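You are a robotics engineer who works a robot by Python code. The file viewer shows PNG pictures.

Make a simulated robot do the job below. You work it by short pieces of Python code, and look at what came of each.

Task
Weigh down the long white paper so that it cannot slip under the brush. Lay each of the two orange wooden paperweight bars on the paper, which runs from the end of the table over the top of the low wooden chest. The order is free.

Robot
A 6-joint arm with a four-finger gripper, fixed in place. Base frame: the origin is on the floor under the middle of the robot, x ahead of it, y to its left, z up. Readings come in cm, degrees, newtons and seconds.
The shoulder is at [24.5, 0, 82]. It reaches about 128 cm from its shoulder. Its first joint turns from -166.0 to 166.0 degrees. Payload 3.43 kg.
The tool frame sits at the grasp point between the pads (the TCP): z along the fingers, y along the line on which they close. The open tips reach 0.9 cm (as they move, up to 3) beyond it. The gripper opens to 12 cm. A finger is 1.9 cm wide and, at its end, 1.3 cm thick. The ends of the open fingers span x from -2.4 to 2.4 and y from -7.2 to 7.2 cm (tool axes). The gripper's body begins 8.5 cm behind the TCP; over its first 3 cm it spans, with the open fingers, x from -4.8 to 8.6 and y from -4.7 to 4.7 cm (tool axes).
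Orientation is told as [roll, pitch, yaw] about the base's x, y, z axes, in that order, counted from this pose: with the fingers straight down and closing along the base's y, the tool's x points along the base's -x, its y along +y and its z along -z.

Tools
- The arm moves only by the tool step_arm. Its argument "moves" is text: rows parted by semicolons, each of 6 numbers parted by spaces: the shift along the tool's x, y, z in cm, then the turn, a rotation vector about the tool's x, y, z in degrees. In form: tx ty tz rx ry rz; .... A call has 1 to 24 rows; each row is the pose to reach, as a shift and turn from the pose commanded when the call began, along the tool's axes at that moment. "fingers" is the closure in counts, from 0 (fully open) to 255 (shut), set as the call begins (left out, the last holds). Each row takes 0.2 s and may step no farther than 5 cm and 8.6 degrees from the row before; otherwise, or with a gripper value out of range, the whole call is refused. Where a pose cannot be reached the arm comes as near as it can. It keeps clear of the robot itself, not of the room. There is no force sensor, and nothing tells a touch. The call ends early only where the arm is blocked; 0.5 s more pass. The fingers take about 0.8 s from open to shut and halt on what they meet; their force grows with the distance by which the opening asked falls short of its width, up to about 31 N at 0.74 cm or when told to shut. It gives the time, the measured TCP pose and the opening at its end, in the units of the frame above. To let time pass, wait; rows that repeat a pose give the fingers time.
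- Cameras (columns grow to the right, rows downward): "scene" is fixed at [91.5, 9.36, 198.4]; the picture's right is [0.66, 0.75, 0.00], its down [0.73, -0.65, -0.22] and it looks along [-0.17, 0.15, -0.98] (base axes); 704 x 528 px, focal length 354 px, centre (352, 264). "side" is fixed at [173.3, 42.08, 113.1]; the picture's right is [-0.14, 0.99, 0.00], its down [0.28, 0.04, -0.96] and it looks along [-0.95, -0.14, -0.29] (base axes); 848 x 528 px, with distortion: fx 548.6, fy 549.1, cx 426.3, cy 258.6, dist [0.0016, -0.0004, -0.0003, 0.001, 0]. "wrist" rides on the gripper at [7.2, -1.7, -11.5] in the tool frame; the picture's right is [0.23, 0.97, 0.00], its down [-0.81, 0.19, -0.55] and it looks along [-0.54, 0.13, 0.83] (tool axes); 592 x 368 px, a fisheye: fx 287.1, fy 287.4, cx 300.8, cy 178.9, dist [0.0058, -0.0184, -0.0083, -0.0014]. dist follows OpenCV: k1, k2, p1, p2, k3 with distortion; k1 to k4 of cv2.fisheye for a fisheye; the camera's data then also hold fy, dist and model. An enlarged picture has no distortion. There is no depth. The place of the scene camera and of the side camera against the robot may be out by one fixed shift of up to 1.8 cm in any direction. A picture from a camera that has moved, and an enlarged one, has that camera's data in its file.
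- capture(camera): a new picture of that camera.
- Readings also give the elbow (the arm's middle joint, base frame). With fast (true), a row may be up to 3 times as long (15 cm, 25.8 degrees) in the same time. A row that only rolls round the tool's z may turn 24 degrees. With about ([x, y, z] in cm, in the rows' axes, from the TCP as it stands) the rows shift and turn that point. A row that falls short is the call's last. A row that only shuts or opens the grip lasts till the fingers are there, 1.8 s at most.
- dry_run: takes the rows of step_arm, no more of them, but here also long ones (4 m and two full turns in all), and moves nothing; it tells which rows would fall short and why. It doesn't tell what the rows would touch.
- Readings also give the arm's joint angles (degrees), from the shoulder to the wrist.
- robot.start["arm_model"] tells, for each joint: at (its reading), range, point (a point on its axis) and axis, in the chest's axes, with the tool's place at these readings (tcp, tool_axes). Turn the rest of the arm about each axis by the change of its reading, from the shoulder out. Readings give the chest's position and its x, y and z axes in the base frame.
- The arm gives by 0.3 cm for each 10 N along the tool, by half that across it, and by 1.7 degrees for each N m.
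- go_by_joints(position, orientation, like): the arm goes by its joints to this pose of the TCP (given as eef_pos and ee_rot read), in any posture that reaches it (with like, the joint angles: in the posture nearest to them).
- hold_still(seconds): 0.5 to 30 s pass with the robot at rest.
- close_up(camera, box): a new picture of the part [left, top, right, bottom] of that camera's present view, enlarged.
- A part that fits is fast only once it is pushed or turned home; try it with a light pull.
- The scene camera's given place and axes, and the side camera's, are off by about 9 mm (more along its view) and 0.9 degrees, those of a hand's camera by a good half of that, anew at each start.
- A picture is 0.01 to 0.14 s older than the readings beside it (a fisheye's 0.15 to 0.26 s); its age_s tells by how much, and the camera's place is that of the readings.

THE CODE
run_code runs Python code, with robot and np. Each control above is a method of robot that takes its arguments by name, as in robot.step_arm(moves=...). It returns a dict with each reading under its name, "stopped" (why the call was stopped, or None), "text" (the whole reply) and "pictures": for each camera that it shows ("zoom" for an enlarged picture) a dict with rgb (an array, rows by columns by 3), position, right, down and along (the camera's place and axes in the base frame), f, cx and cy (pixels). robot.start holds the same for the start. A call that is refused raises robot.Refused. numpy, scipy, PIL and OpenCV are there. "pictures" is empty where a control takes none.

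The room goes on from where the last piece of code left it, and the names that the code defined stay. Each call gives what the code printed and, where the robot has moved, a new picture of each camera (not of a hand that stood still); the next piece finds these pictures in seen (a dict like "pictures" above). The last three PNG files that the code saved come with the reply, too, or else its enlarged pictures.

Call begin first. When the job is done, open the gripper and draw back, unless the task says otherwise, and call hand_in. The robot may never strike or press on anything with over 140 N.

Request:
begin()

```text
The code runs in /workdir/runs/start0.
time: 0.0
eef_pos: [42.76, -12.47, 110.42]
ee_rot: [-0.1, 0.0, 0.0]
width: 11.97
joint angles: [37.0, -38.6, 0.0, 70.9, 0.3, 89.3, -37.0]
elbow: [-0.06, 18.45, 120.96]
chest position: [25.68, 0.06, 81.69]
chest axes: [[0.9999, 0.0004, -0.0132], [-0.0004, 1.0, 0.0], [0.0132, 0.0, 0.9999]]
at 0 s; pictures: scene, wrist, side
```

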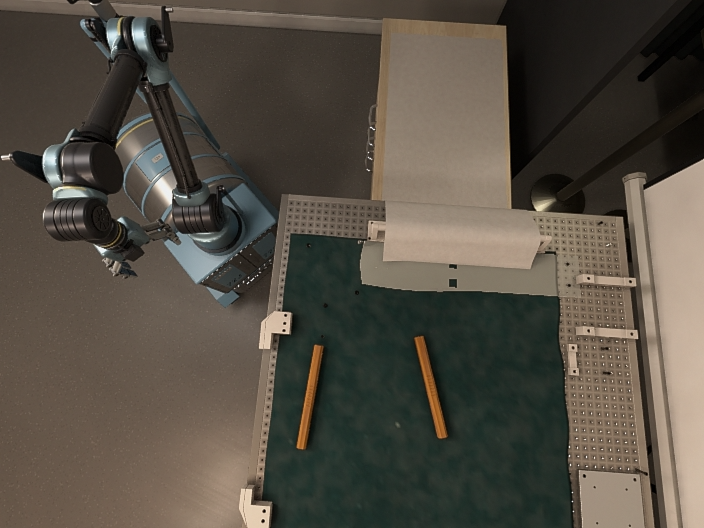

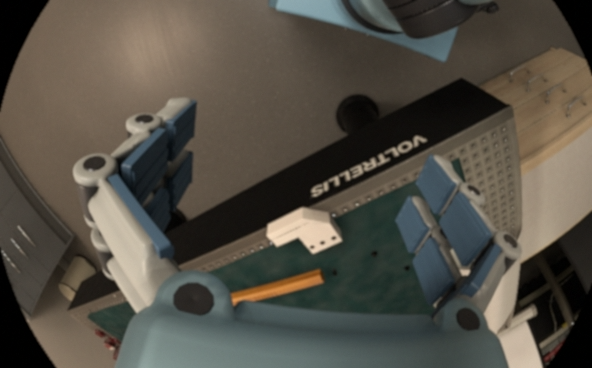

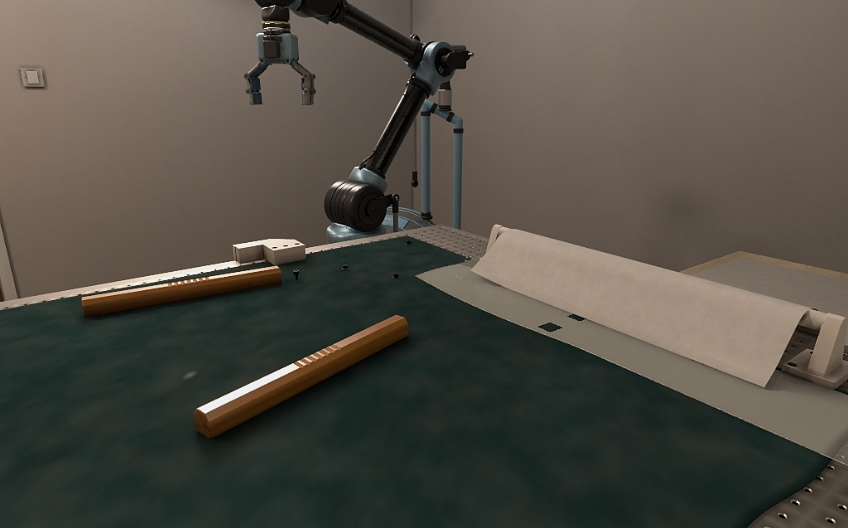

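```python
s=robot.start
print(s.keys())
print(s['text'])
print(s['arm_model'])
for k,p in s['pictures'].items():
    print(k,{a:b for a,b in p.items() if a!='rgb'})
r=robot.close_up(camera='scene',box=[330,0,630,300])
r=robot.close_up(camera='scene',box=[270,310,470,470])
r=robot.close_up(camera='side',box=[448,190,848,440])
```

```text
dict_keys(['stopped', 'text', 'time', 'eef_pos', 'ee_rot', 'width', 'joint angles', 'elbow', 'chest position', 'chest axes', 'pictures', 'arm_model'])
time: 0.0
eef_pos: [42.76, -12.47, 110.42]
ee_rot: [-0.1, 0.0, 0.0]
width: 11.97
joint angles: [37.0, -38.6, 0.0, 70.9, 0.3, 89.3, -37.0]
elbow: [-0.06, 18.45, 120.96]
chest position: [25.68, 0.06, 81.69]
chest axes: [[0.9999, 0.0004, -0.0132], [-0.0004, 1.0, 0.0], [0.0132, 0.0, 0.9999]]
{'at': [37.02, -38.56, 0.0, 70.87, 0.25, 89.26, -37.02], 'range': [[-164.0, 164.0], [-52.0, 84.0], [0.0, 0.0], [28.0, 167.0], [-164.0, 164.0], [-115.0, 115.0], [-172.0, 172.0]], 'point': [[-0.87, 0.0, -15.66], [-1.08, 0.0, 0.34], [-8.68, 5.61, 11.93], [-26.39, 18.69, 38.97], [6.74, -6.44, 53.88], [14.73, -12.46, 53.99], [14.9, -12.49, 47.49]], 'axis': [[0.0132, 0.0, -0.9999], [0.0, 0.0, 0.0], [0.0, 0.0, 0.0], [0.0, 0.0, 0.0], [0.7984, -0.6021, 0.0105], [0.602, 0.7984, 0.0124], [0.0261, -0.0042, -0.9997]], 'slides': [False, False, False, False, False, False, False], 'tcp': [15.36, -12.56, 29.7], 'tool_axes': [[-0.9997, 0.0, -0.0261], [0.0001, 1.0, -0.0042], [0.0261, -0.0042, -0.9997]]}
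scene {'position': array([ 91.5 ,   9.36, 198.4 ]), 'right': array([0.6629, 0.7487, 0.    ]), 'down': array([ 0.7302, -0.6465, -0.2208]), 'along': array([-0.1653,  0.1464, -0.9753]), 'f': 354.0, 'cx': 352.0, 'cy': 264.0, 'age_s': 0.103}
wrist {'position': array([ 35.57, -14.21, 122.04]), 'right': array([-0.2317,  0.9727, -0.0033]), 'down': array([0.8107, 0.1949, 0.5521]), 'along': array([ 0.5377,  0.1253, -0.8338]), 'f': 287.1, 'cx': 300.8, 'cy': 178.9, 'fy': 287.4, 'dist': array([ 0.0058, -0.0184, -0.0083, -0.0014]), 'model': 'fisheye', 'age_s': 0.16}
side {'position': array([173.3 ,  42.08, 113.1 ]), 'right': array([-0.1449,  0.9894,  0.    ]), 'down': array([ 0.2835,  0.0415, -0.9581]), 'along': array([-0.948 , -0.1388, -0.2865]), 'f': 548.6, 'cx': 426.3, 'cy': 258.6, 'fy': 549.1, 'dist': array([ 0.0016, -0.0004, -0.0003,  0.001 ,  0.    ]), 'model': 'radial', 'age_s': 0.087}
at 0 s; pictures: 002_zoom.png, 003_zoom.png, 004_zoom.png
```

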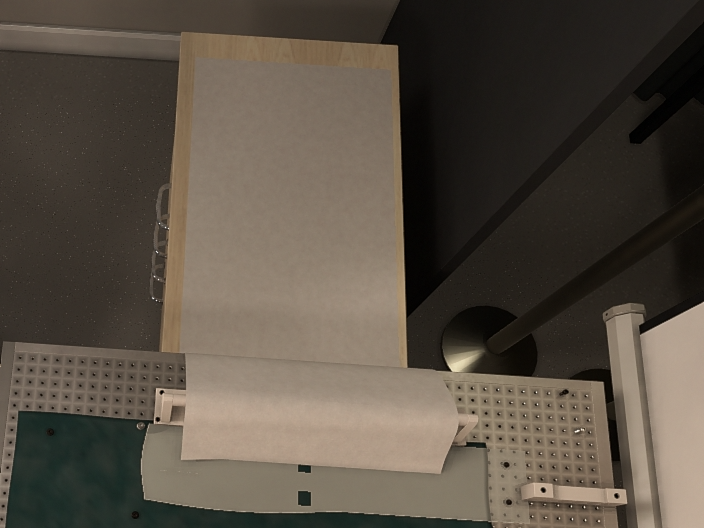

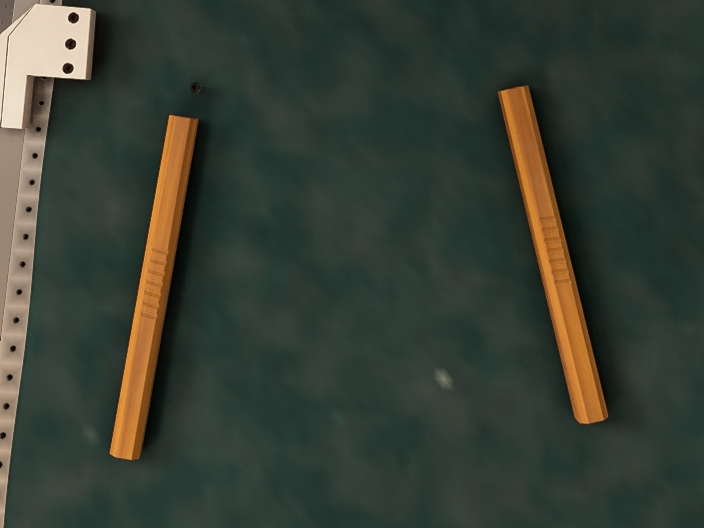

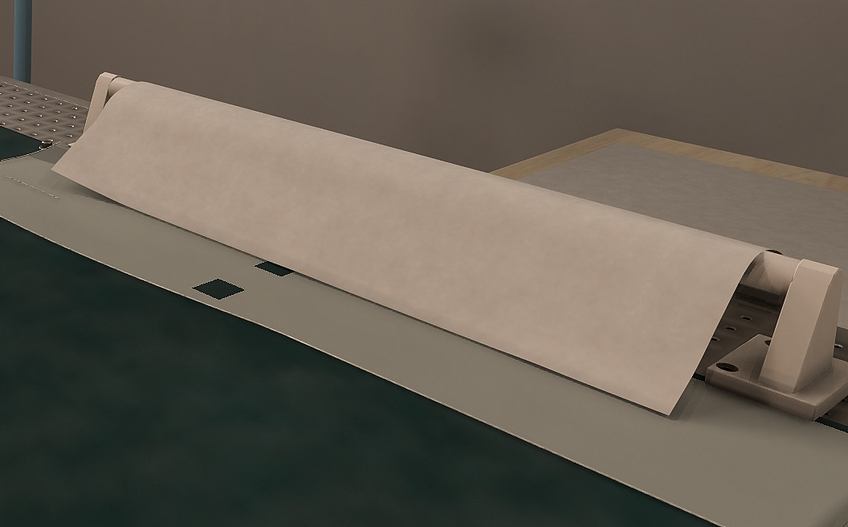

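```python
import cv2
from PIL import Image
from scipy.spatial.transform import Rotation as Rot
def ray(p,u,v):
    if p.get('model')=='fisheye':
        K=np.array([[p['f'],0,p['cx']],[0,p['fy'],p['cy']],[0,0,1]])
        x,y=cv2.fisheye.undistortPoints(np.array([[[u,v]]],float),K,np.array(p['dist']))[0,0]
    else:
        x=(u-p['cx'])/p['f']; y=(v-p['cy'])/p.get('fy',p['f'])
    d=p['along']+x*p['right']+y*p['down']
    return np.array(p['position'],float),d/np.linalg.norm(d)
def onz(p,u,v,z):
    o,d=ray(p,u,v); return o+d*(z-o[2])/d[2]
def tri(*rs):
    A=np.zeros((3,3));b=np.zeros(3)
    for o,d in rs:
        M=np.eye(3)-np.outer(d,d);A+=M;b+=M@o
    x=np.linalg.solve(A,b)
    return x,[round(float(np.linalg.norm(np.cross(x-o,d))),2) for o,d in rs]
def proj(p,X):
    v=np.array(X,float)-p['position']
    c=np.array([v@p['right'],v@p['down'],v@p['along']])
    if p.get('model')=='fisheye':
        K=np.array([[p['f'],0,p['cx']],[0,p['fy'],p['cy']],[0,0,1]])
        return cv2.fisheye.distortPoints(np.array([[c[:2]/c[2]]]),K,np.array(p['dist']))[0,0]
    return np.array([p['cx']+p['f']*c[0]/c[2],p['cy']+p.get('fy',p['f'])*c[1]/c[2]])
np.set_printoptions(precision=2,suppress=True)
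S=s['pictures']['scene'];D=s['pictures']['side'];W=s['pictures']['wrist']
print('A far',tri(ray(S,318.5,345.5),ray(D,279,269)))
print('A near',tri(ray(S,302,448),ray(D,85,298)))
print('B far',tri(ray(S,419.5,337),ray(D,402,318)))
print('B near',tri(ray(S,442.5,437),ray(D,202,411)))
print('chest corner',tri(ray(S,383,18.5),ray(D,740,250.5)))
print('paper corner',tri(ray(S,383.5,261),ray(D,472,271)),tri(ray(S,531,268.5),ray(D,765,387)))
print('sq',tri(ray(S,453,283),ray(D,550,327)))
r=robot.close_up(camera='side',box=[60,240,310,340])
r=robot.close_up(camera='side',box=[180,300,430,450])
r=robot.close_up(camera='side',box=[660,220,848,340])
```

```text
A far (array([84.51,  1.72, 83.11]), [0.64, 0.64])
A near (array([103.78, -21.16,  83.63]), [0.68, 0.68])
B far (array([103.92,  27.72,  83.21]), [0.79, 0.79])
B near (array([129.51,  12.38,  83.09]), [0.8, 0.8])
chest corner (array([ -7.86, 116.5 ,  65.33]), [0.22, 0.22])
paper corner (array([77.98, 36.01, 82.15]), [0.55, 0.55]) (array([113.05,  71.63,  81.28]), [0.36, 0.36])
sq (array([98.98, 48.61, 81.02]), [0.54, 0.54])
at 0 s; pictures: 005_zoom.png, 006_zoom.png, 007_zoom.png
```

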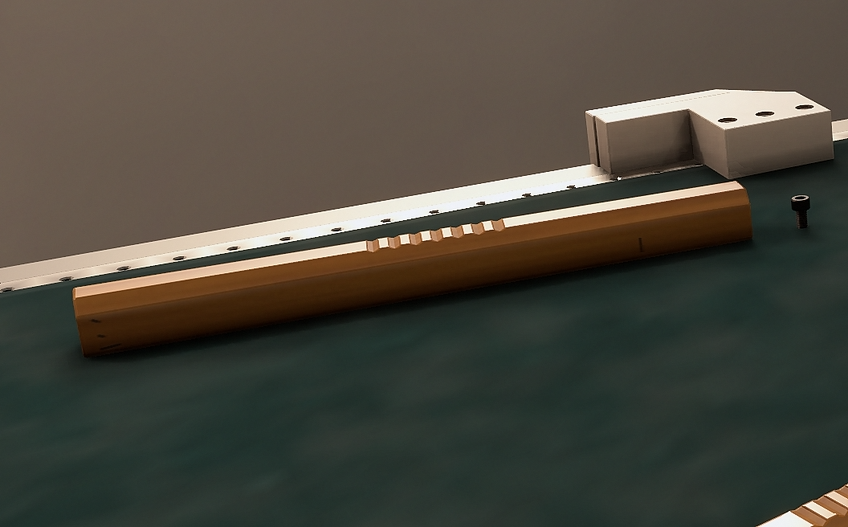

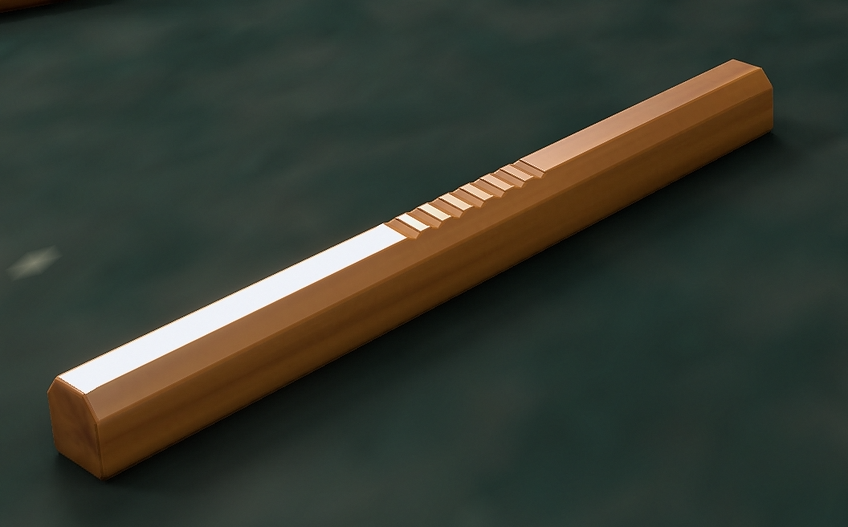

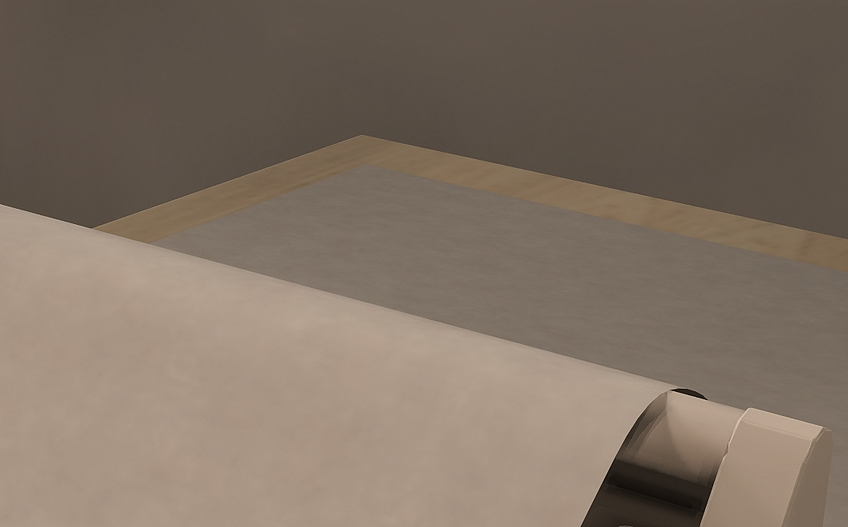

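```python
for n,(u,v) in dict(c1=(383,18.5),c2=(506,25.5),p1=(391,33),p2=(502,39),p3=(384,200),p4=(509,208),c3=(371.5,199),c4=(512,209)).items():
    print(n,onz(S,u,v,65.3))
for n,(u,v) in dict(t1=(281,194),t2=(623,216),t3=(243,520)).items():
    print(n,onz(S,u,v,80.5))
print(tri(ray(S,391,33),ray(D,660+372*188/848,220+166*188/848)))
r=robot.close_up(camera='scene',box=[0,0,320,310])
r=robot.close_up(camera='side',box=[220,0,520,260])
r=robot.close_up(camera='scene',box=[480,0,704,260])
```

```text
c1 [ -7.84 116.26  65.3 ]
c2 [ 32.1  155.52  65.3 ]
p1 [  0.43 113.56  65.3 ]
p2 [ 35.94 148.77  65.3 ]
p3 [57.72 56.45 65.3 ]
p4 [93.37 91.56 65.3 ]
c3 [54.07 52.98 65.3 ]
c4 [94.45 92.14 65.3 ]
t1 [35.48 25.06 80.5 ]
t2 [121.83 110.03  80.5 ]
t3 [107.98 -47.95  80.5 ]
(array([  0.51, 113.9 ,  65.5 ]), [0.4, 0.4])
at 0 s; pictures: 008_zoom.png, 009_zoom.png, 010_zoom.png
```

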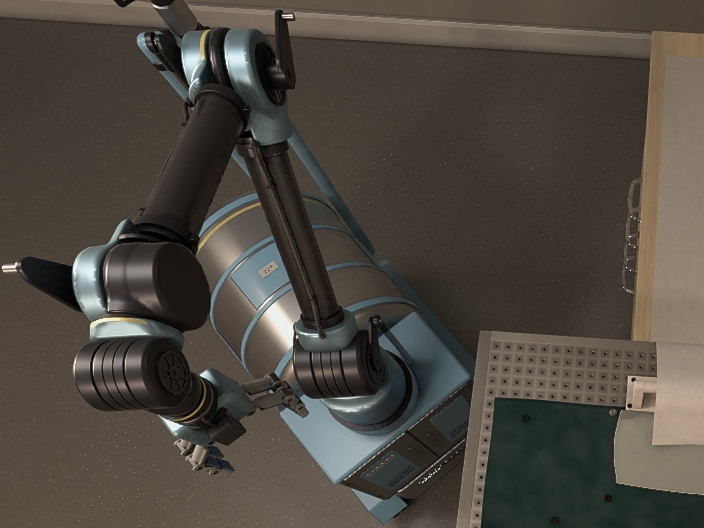

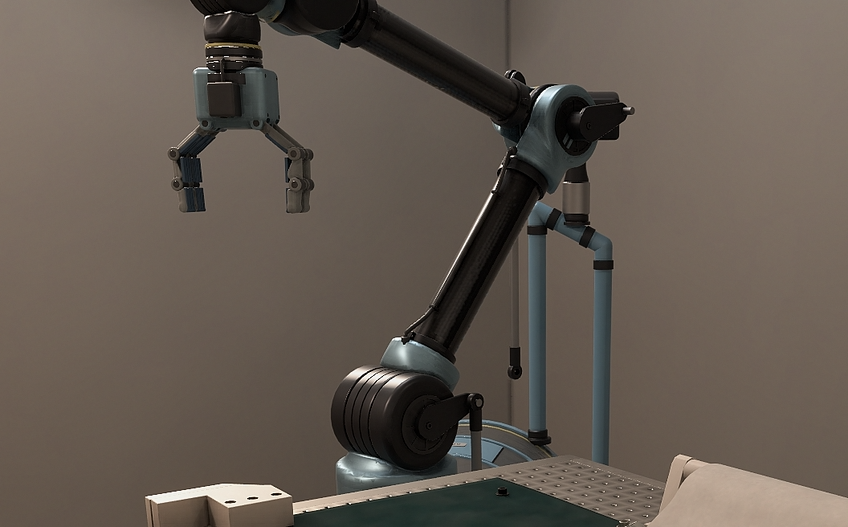

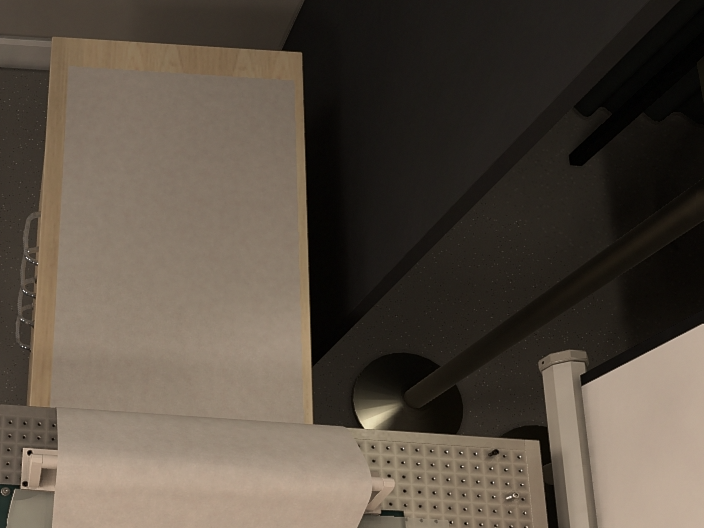

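```python
R0=np.diag([-1.,1,-1])
def RR(r,p,y): return Rot.from_euler('xyz',[r,p,y],degrees=True).as_matrix()@R0
def rpy(R): return Rot.from_matrix(R@R0.T).as_euler('xyz',degrees=True)
st=dict(P=np.array(s['eef_pos'],float),R=RR(*s['ee_rot']),last=s)
def row(P,R):
    t=st['R'].T@(np.array(P,float)-st['P']); w=Rot.from_matrix(st['R'].T@R).as_rotvec(degrees=True)
    return ' '.join('%.3f'%x for x in list(t)+list(w))
def dry(P,R): return robot.dry_run(moves=row(P,R))['text']
U=np.array([1,1,0])/2**.5; V=np.array([-1,1,0])/2**.5; Z=np.array([0,0,1.])
def uv(u,v,z): return u*U+v*V+z*Z
def touv(P): P=np.array(P); return np.array([P@U,P@V,P[2]])
for (u,v,pit) in [(105,25,0),(105,35,0),(100,40,0),(100,50,0),(105,45,-20),(105,55,-30),(100,60,-30)]:
    print(u,v,pit,dry(uv(u,v,67),RR(0,pit,45)))
print(dry([116.7,20,82],RR(0,0,-31)))
```

```text
105 25 0 every row is in reach
105 35 0 every row is in reach
100 40 0 every row is in reach
100 50 0 would fall short: row 1 (row 1: joint 2 at its end (1 is at the shoulder); short by 3.3 cm and 1.0 degrees; no clear posture reaches the last pose from here; it does with the tool turned by [30.0, 0.0, 0.0] degrees about the base axes)
105 45 -20 every row is in reach
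105 55 -30 would fall short: row 1 (row 1: joint 2 at its end (1 is at the shoulder); short by 0.9 cm and 0.0 degrees; no clear posture reaches the last pose from here; it does with the tool turned by [28.0, -2.0, 11.0] degrees about the base axes)
100 60 -30 would fall short: row 1 (row 1: joint 2 at its end (1 is at the shoulder); short by 1.0 cm and 0.0 degrees; no clear posture reaches the last pose from here; it does with the tool turned by [28.0, -2.0, 11.0] degrees about the base axes)
every row is in reach
at 0 s; pictures: scene, wrist, side
```

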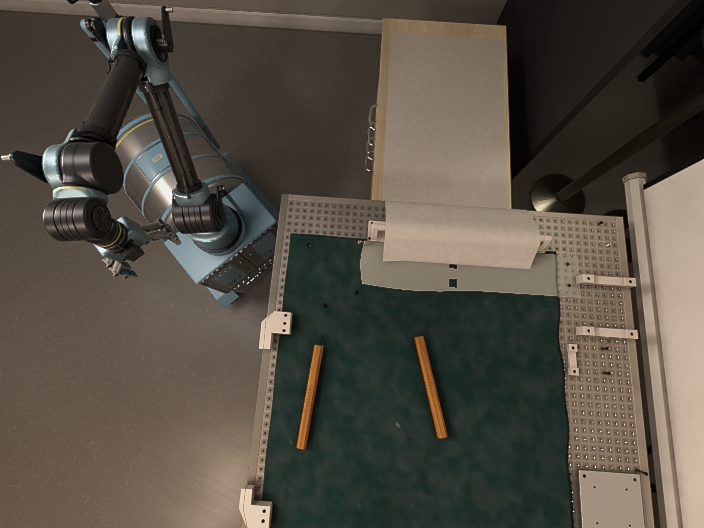

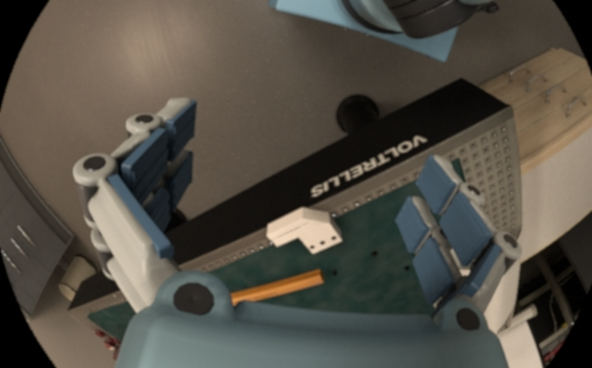

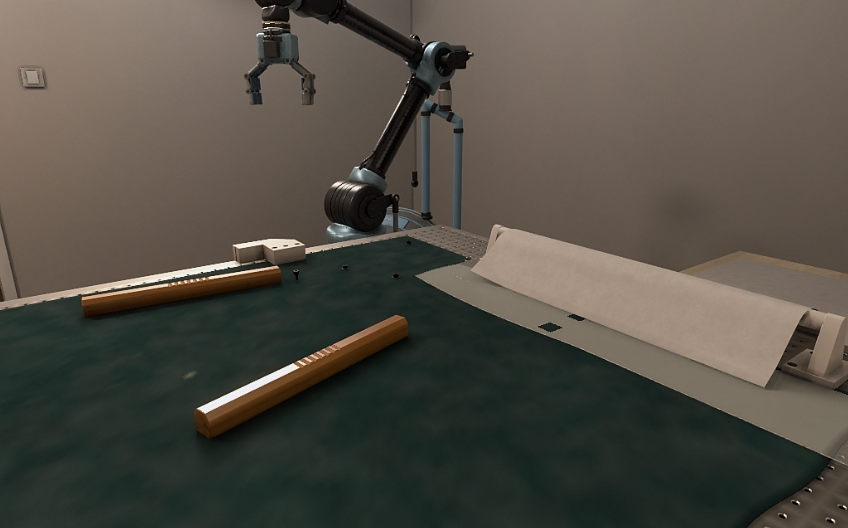

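```python
from scipy.spatial.transform import Slerp
def show(r): print('t',r['time'],'pos',np.array(r['eef_pos']),'uv',touv(r['eef_pos']),'rot',r['ee_rot'],'w',r['width'],'j',r['joint angles'],'stop',r['stopped'])
def move(P=None,R=None,step=3.0,ang=5.0,fingers=None,verbose=True,ease=True):
    P=st['P'].copy() if P is None else np.array(P,float); R=st['R'].copy() if R is None else R
    P0=st['P'].copy();Ra=st['R'].copy()
    w=Rot.from_matrix(Ra.T@R).as_rotvec(degrees=True)
    n=max(1,int(np.ceil(max(np.linalg.norm(P-P0)/step,np.linalg.norm(w)/ang))))
    ncall=int(np.ceil(n/18)); m=int(np.ceil(n/ncall))
    for c in range(ncall):
        ws=[1.]*m
        if ease and m>=3: ws=[.3,.65]+[1.]*(m-1)+[.65,.3]
        fr=(c+np.cumsum(ws)/sum(ws))/ncall
        poses=[(P0+(P-P0)*f,Ra@Rot.from_rotvec(w*f,degrees=True).as_matrix()) for f in fr]
        kw=dict(moves='; '.join(row(*p) for p in poses))
        if fingers is not None: kw['fingers']=fingers
        r=robot.step_arm(**kw)
        st['P'],st['R']=poses[-1]; st['last']=r
        e=np.linalg.norm(np.array(r['eef_pos'])-st['P'])
        if r['stopped'] or e>1.0:
            print('PROBLEM',r['text'],'err',e)
            st['P']=np.array(r['eef_pos'],float);st['R']=RR(*r['ee_rot'])
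            raise RuntimeError('stopped')
    if verbose: show(r)
    return r
def grip(f,n=6):
    r=robot.step_arm(moves='; '.join(['0 0 0 0 0 0']*n),fingers=f); st['last']=r; show(r); return r
views={}
def snap(name,cam='wrist'):
    robot.hold_still(seconds=0.5)
    r=robot.capture(camera=cam); views[name]=r['pictures'][cam]; return views[name]
r=move([85,-5,110],RR(0,0,0))
print(r['text'])
snap('w1');
```

```text
t 4.8 pos [ 85.05  -4.96 110.13] uv [ 56.63 -63.65 110.13] rot [-0.1, 0.1, 0.0] w 11.97 j [4.9, 5.7, 0.0, 84.6, -0.2, 89.3, -4.8] stop None
time: 4.8
eef_pos: [85.05, -4.96, 110.13]
ee_rot: [-0.1, 0.1, 0.0]
width: 11.97
joint angles: [4.9, 5.7, 0.0, 84.6, -0.2, 89.3, -4.8]
elbow: [29.43, -0.38, 131.7]
joints allow a turn about the tool's z of: [170.0, -160.0]
chest position: [25.69, 0.06, 81.68]
chest axes: [[0.9999, 0.0004, -0.0133], [-0.0004, 1.0, 0.0], [0.0133, 0.0, 0.9999]]
at 5 s; pictures: scene, wrist, side
```

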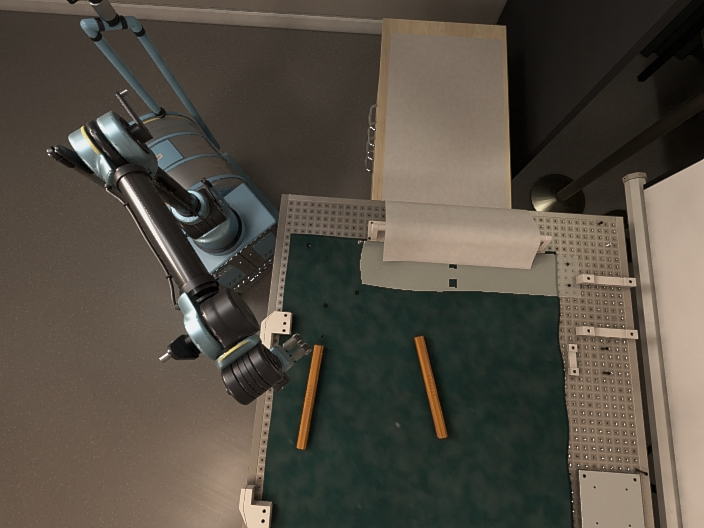

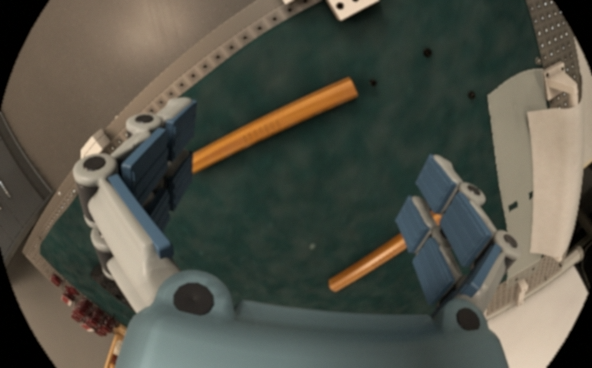

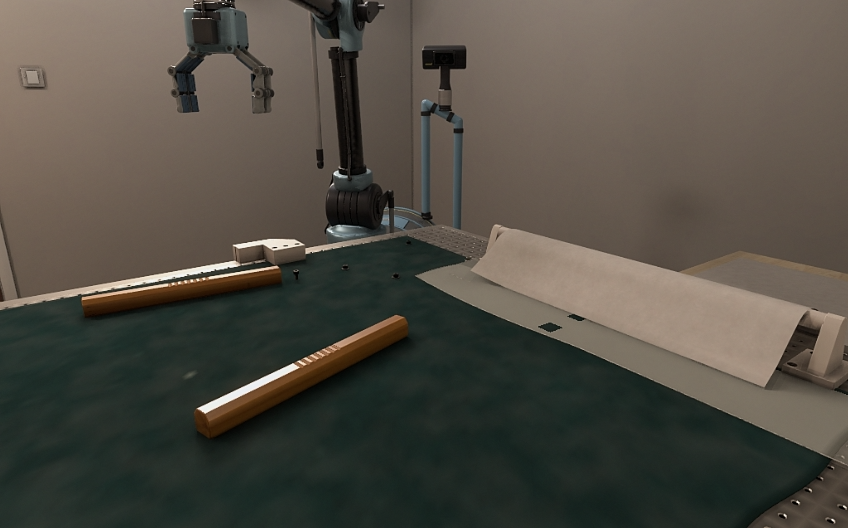

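```python
move(uv(72,-25,110),RR(0,0,45)); snap('w2')
move(uv(70,15,102),RR(0,0,45)); snap('w3')
def up(name,fn,k=2):
    im=Image.fromarray(views[name]['rgb']); im.resize((im.width*k,im.height*k),Image.LANCZOS).save(fn)
up('w2','a.png');up('w3','b.png')
```

```text
t 9.7 pos [ 68.41  33.31 110.17] uv [ 71.93 -24.82 110.17] rot [-0.1, 0.2, 44.8] w 11.97 j [-38.4, -0.3, 0.0, 85.5, -0.6, 89.6, -6.4] stop None
t 14.1 pos [ 38.72  60.2  101.92] uv [ 69.95  15.19 101.92] rot [-0.2, 0.1, 44.8] w 11.97 j [-78.3, 8.8, 0.0, 95.8, -0.8, 90.1, 33.5] stop None
at 15 s; pictures: scene, wrist, side, a.png, b.png
```

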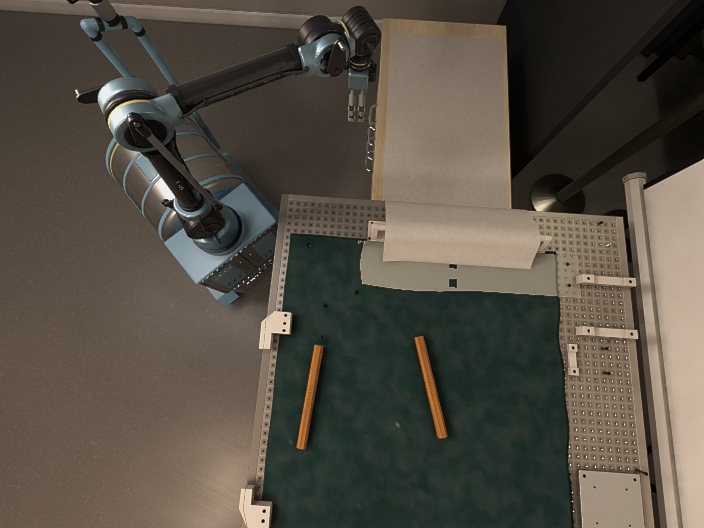

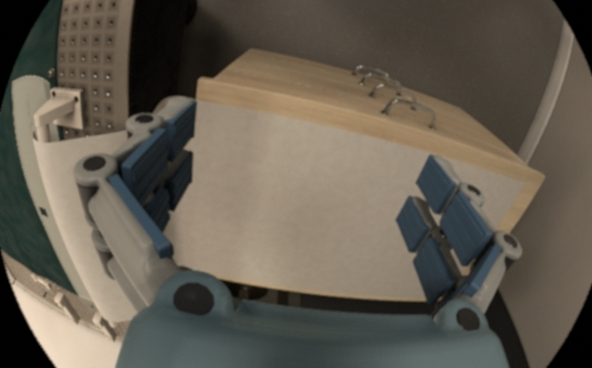

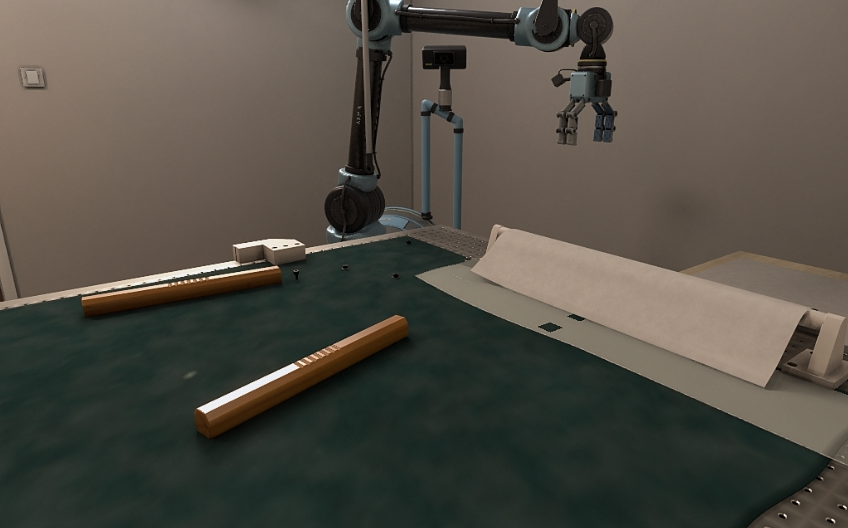

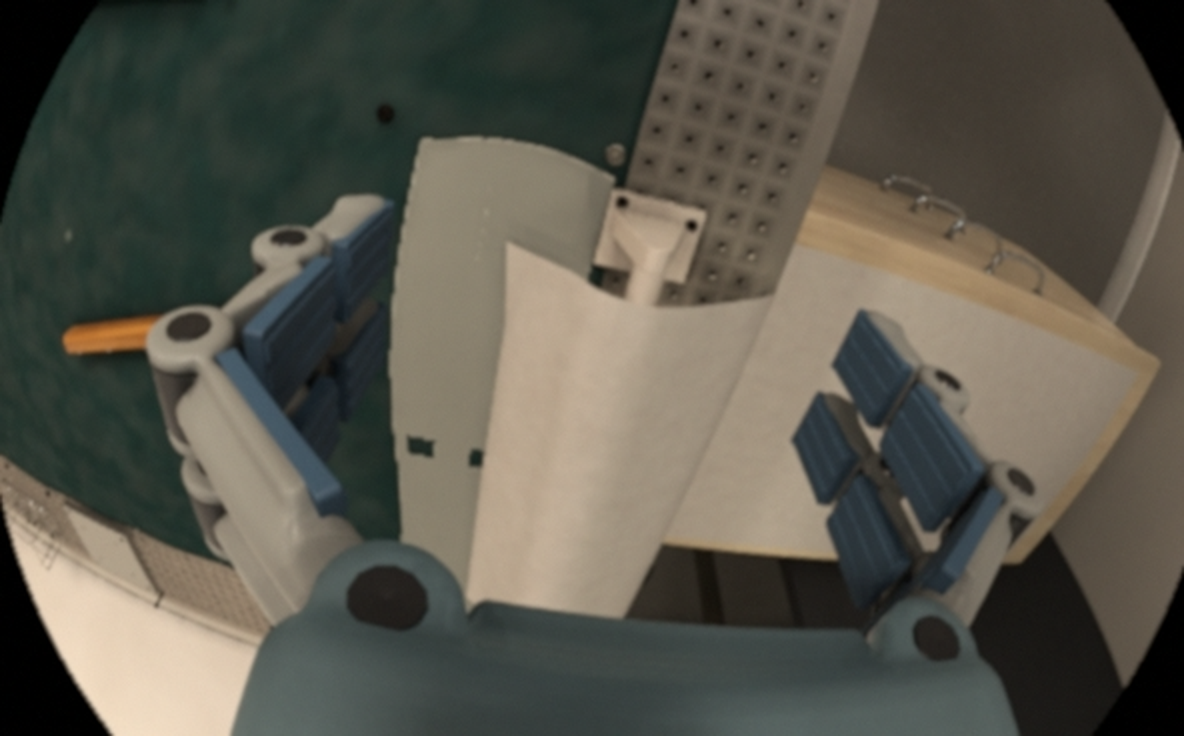

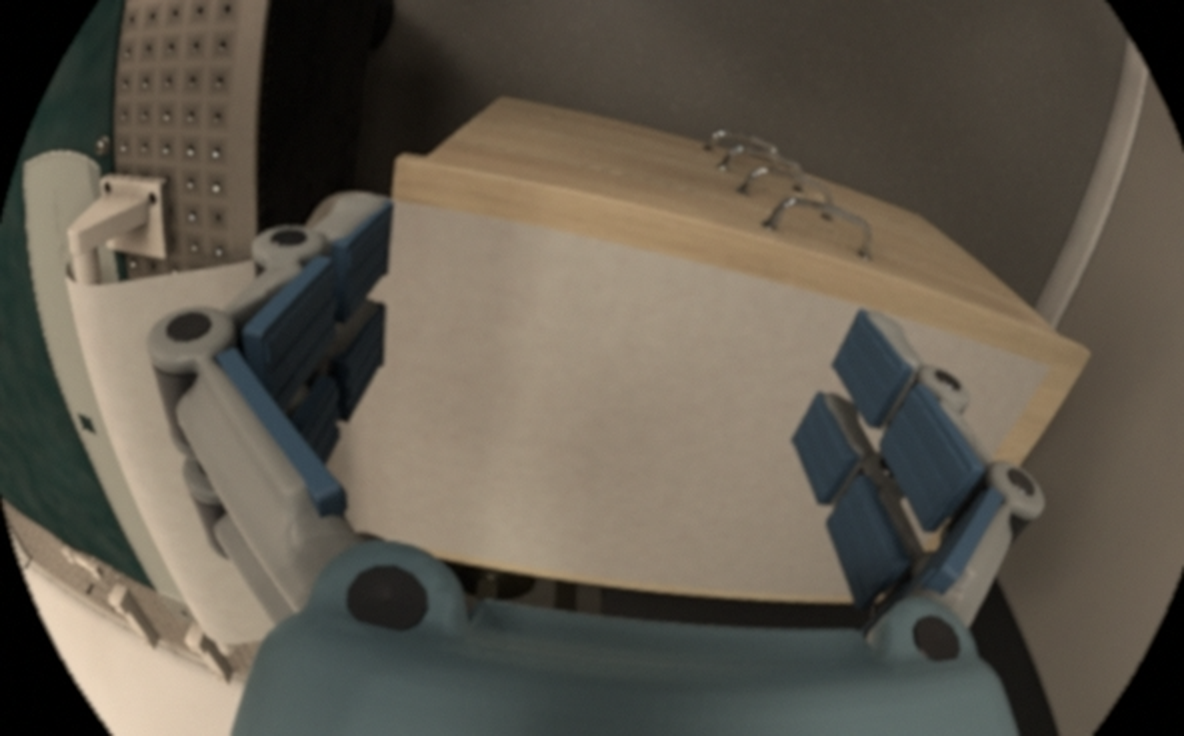

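```python
print('far corner',[ (touv(x),e) for x,e in [tri(ray(views['w2'],1160/2,361/2),ray(views['w3'],1091/2,351/2),ray(S,383,18.5),ray(D,740,250.5))]])
print(touv(onz(views['w3'],397/2,155/2,65.3)),touv(onz(views['w3'],1091/2,351/2,65.3)),touv(onz(views['w3'],550/2,230/2,65.3)))
move(uv(70,28,85),RR(0,0,45)); snap('w4')
move(uv(68,10,85),RR(0,-15,45)); snap('w5')
up('w4','a.png');up('w5','b.png')
```

```text
far corner [(array([77.45, 86.49, 64.99]), [1.44, 0.57, 1.35, 0.83])]
[76.87 -1.5  65.3 ] [77.4  85.07 65.3 ] [81.27 13.21 65.3 ]
t 17.1 pos [29.34 69.18 84.77] uv [69.66 28.17 84.77] rot [-0.2, 0.2, 44.8] w 11.97 j [-87.1, 22.6, 0.0, 114.5, -0.7, 90.3, 42.3] stop None
t 20.2 pos [40.86 55.02 85.15] uv [67.8  10.01 85.15] rot [0.1, -14.9, 45.1] w 11.97 j [-78.2, 4.3, 0.0, 120.8, -8.9, 77.4, 34.0] stop None
at 21 s; pictures: scene, wrist, side, a.png, b.png
```

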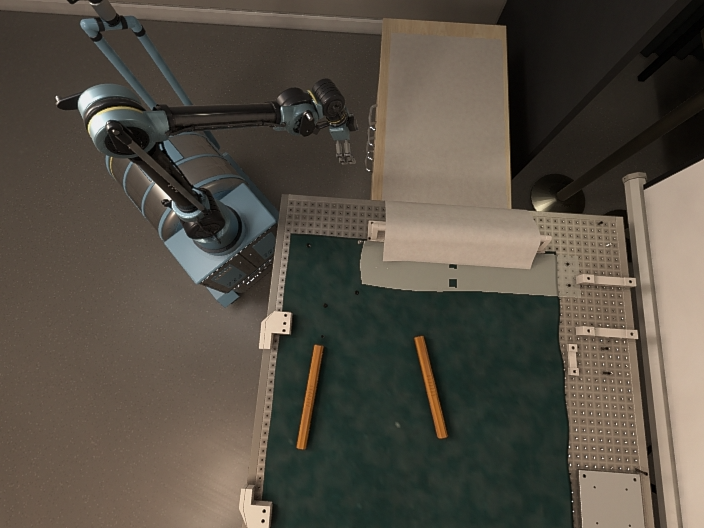

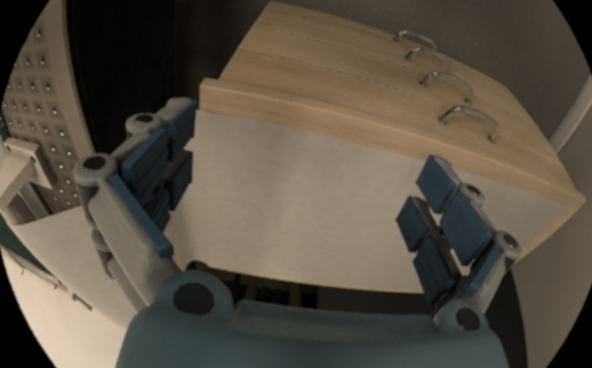

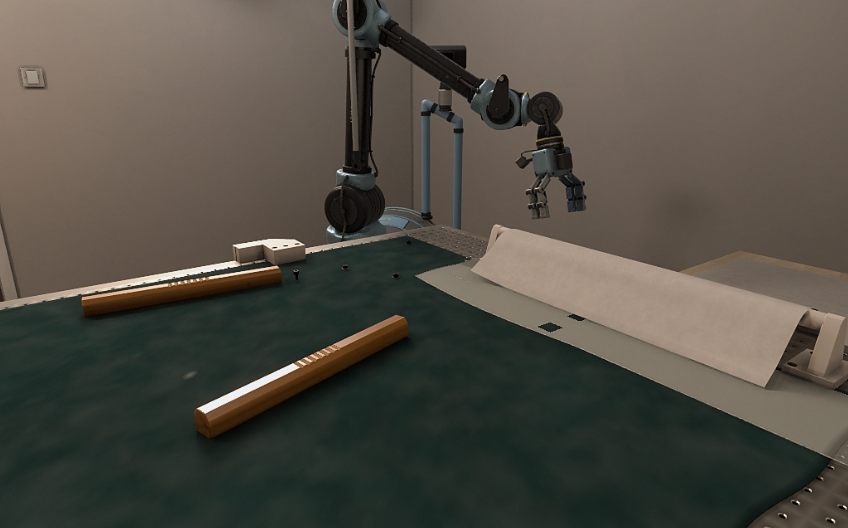

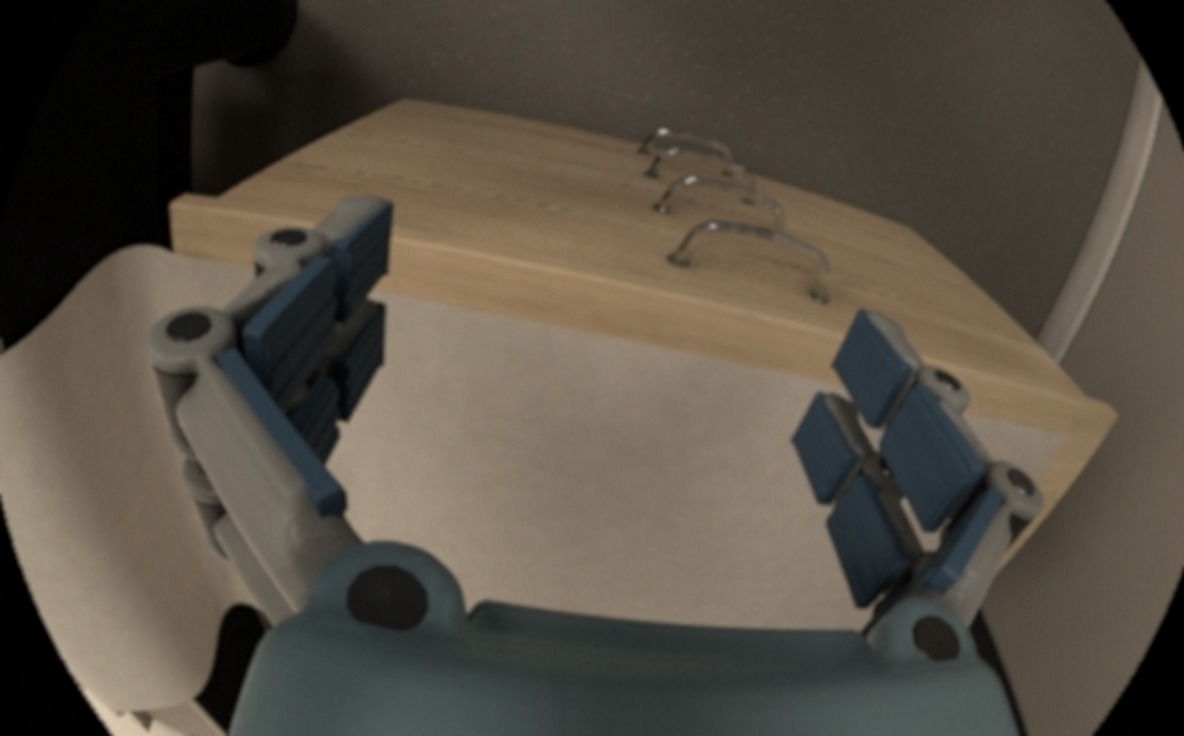

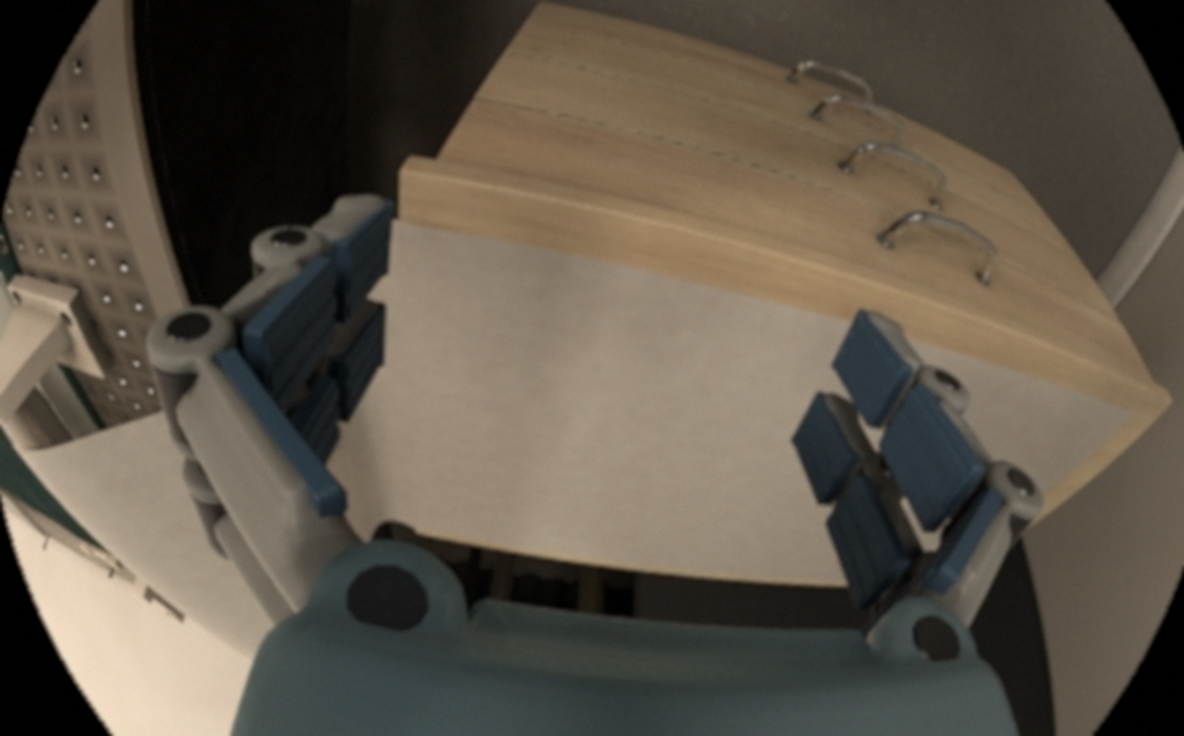

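```python
from PIL import ImageDraw
def crops(items,fn,h=20,k=8,cols=4):
    n=len(items);rows=(n+cols-1)//cols
    M=Image.new('RGB',(cols*2*h*k,rows*2*h*k))
    for i,(p,u,v) in enumerate(items):
        u=int(round(u));v=int(round(v))
        im=Image.fromarray(p['rgb']).crop((u-h,v-h,u+h,v+h)).resize((2*h*k,2*h*k),Image.BICUBIC)
        d=ImageDraw.Draw(im); d.text((2,2),f'{i}: origin {u-h},{v-h}',fill=(0,255,0))
        M.paste(im,((i%cols)*2*h*k,(i//cols)*2*h*k))
    M.save(fn)
crops([(views['w3'],199,80),(views['w4'],86,102),(views['w5'],201,83),(views['w2'],580,181),(views['w3'],545,176),(views['w4'],558,207),(views['w5'],585,199),(views['w3'],523,181)],'a.png')
for nm,pts in dict(near=[('w3',397,160),('w4',170,206),('w5',400,168)],far=[('w2',1160,361),('w3',1091,351),('w4',1117,414),('w5',1171,399)],
  hand1=[('w3',768,224),('w4',678,260),('w5',885,241)],hand2=[('w3',864,254),('w4',819,296),('w5',984,279)],
  floor=[('w3',503,97),('w4',407,99),('w5',542,2)],
  pc=[('w2',1140,372),('w3',1047,362),('w4',1068,437),('w5',1133,410)]).items():
    x,e=tri(*[ray(views[a],u/2-.25,v/2-.25) for a,u,v in pts]); print(nm,touv(x),e)
```

```text
near [77.68 -2.14 63.76] [0.17, 0.19, 0.24]
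far [78.34 88.61 62.62] [0.34, 0.23, 0.16, 0.15]
hand1 [78.77 36.1  55.04] [0.06, 0.05, 0.03]
hand2 [78.78 48.82 55.16] [0.02, 0.01, 0.03]
floor [79.11 -0.86  8.83] [0.05, 0.03, 0.03]
pc [81.82 78.94 63.85] [0.22, 0.3, 0.41, 0.36]
at 21 s; pictures: a.png
```

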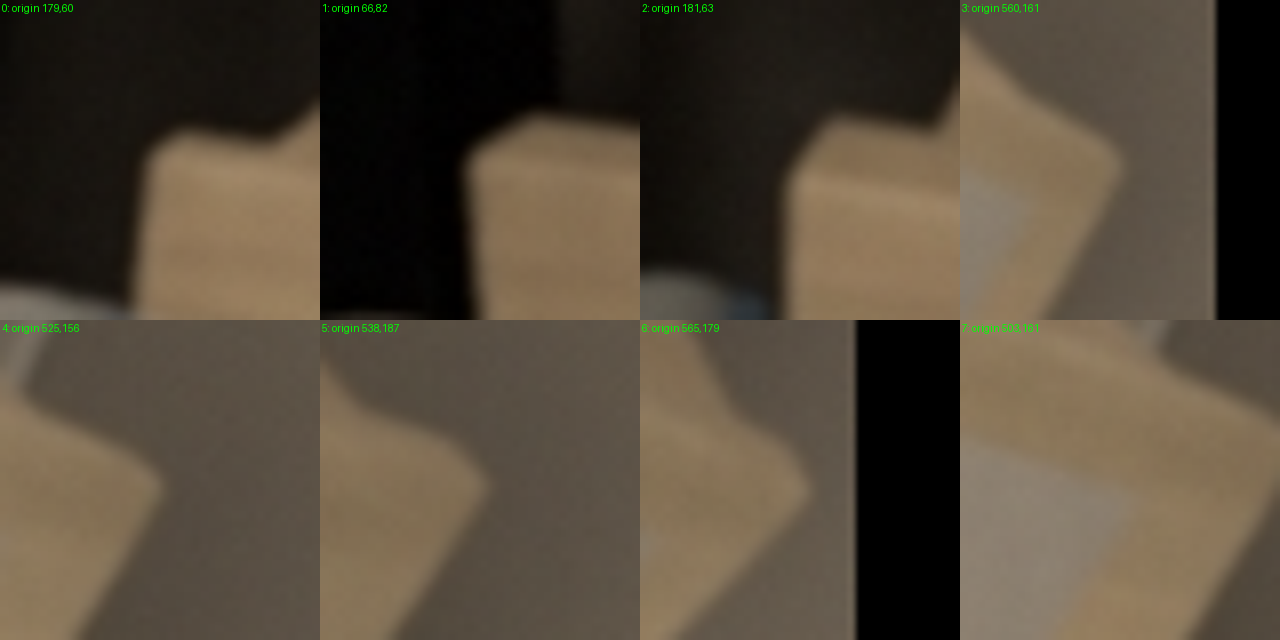

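```python
move(uv(68,10,106),RR(0,0,45))
move([90,20,108],RR(0,0,0))
r=move([108,24,106],RR(0,0,-31)); print(r['elbow'])
snap('b1'); up('b1','a.png')
```

```text
t 23.2 pos [ 40.85  55.06 105.93] uv [ 67.82  10.05 105.93] rot [-0.3, 0.1, 45.0] w 11.97 j [-75.2, 3.3, 0.0, 91.3, -0.9, 90.0, 30.2] stop None
t 29.7 pos [ 89.86  19.89 108.14] uv [ 77.6  -49.48 108.14] rot [-0.3, 0.2, -0.2] w 11.97 j [-17.4, 14.8, 0.0, 85.5, -0.4, 89.5, 17.5] stop None
t 32.2 pos [107.85  23.92 106.12] uv [ 93.18 -59.35 106.12] rot [-0.1, 0.1, -31.0] w 11.97 j [-16.3, 40.9, 0.0, 73.9, -0.3, 89.3, 47.4] stop None
[55.77, 9.06, 119.75]
at 33 s; pictures: scene, wrist, side, a.png
```

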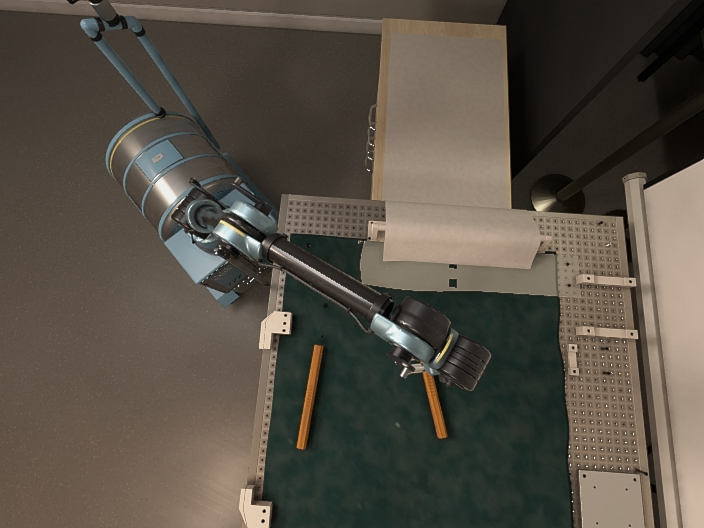

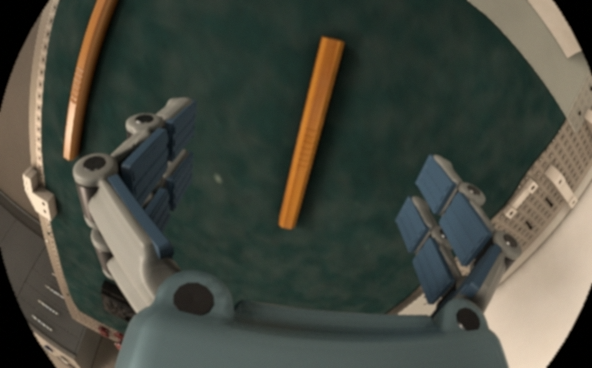

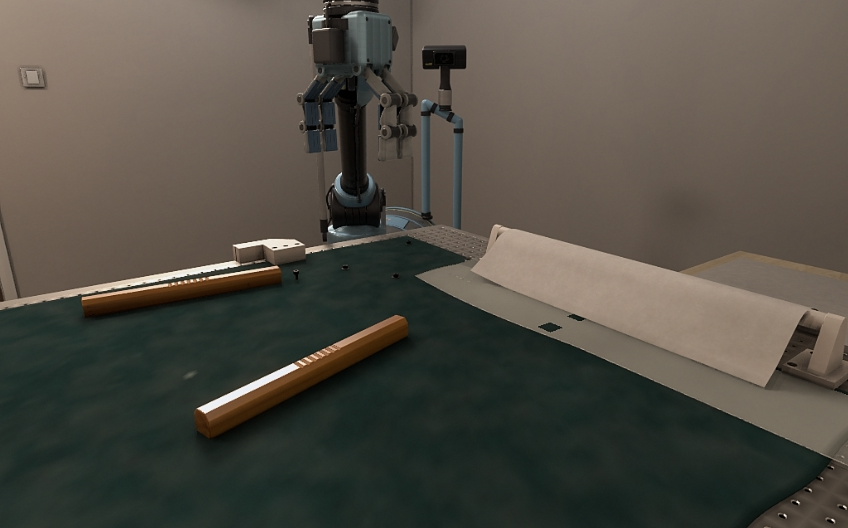

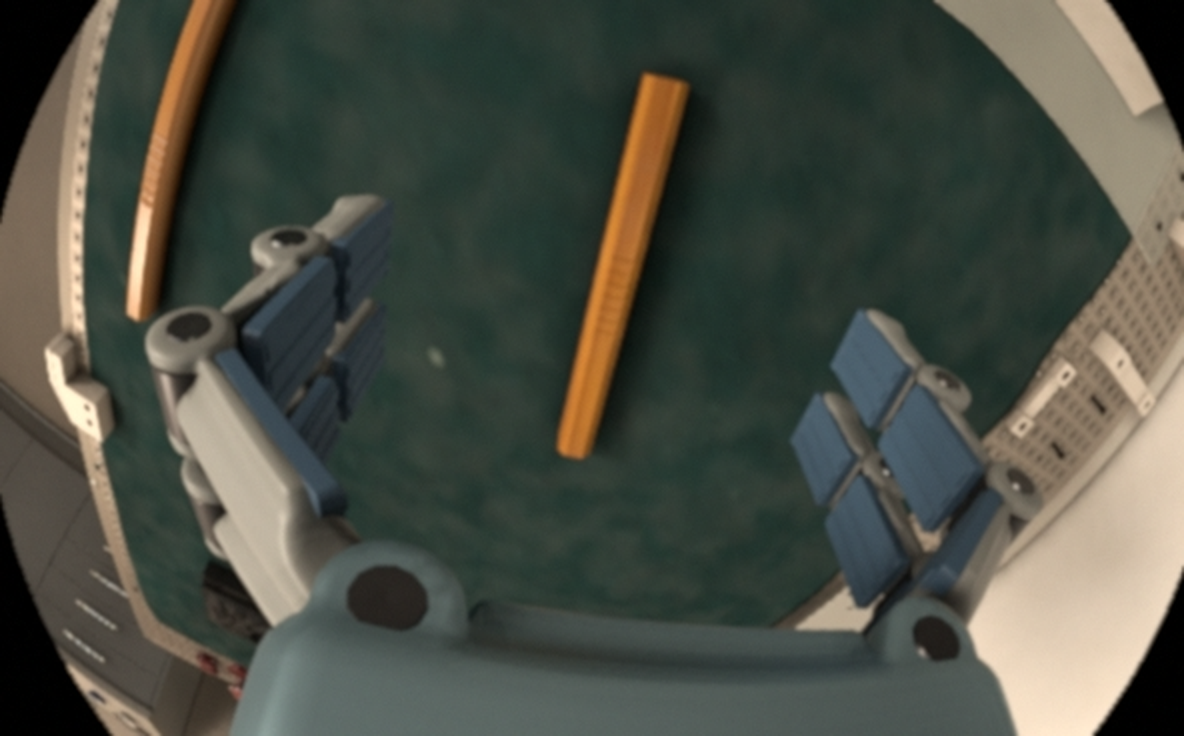

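```python
r=robot.close_up(camera='side',box=[250,130,450,270])
r=robot.close_up(camera='scene',box=[160,170,340,330])
```

```text
at 33 s; pictures: 045_zoom.png, 046_zoom.png
```

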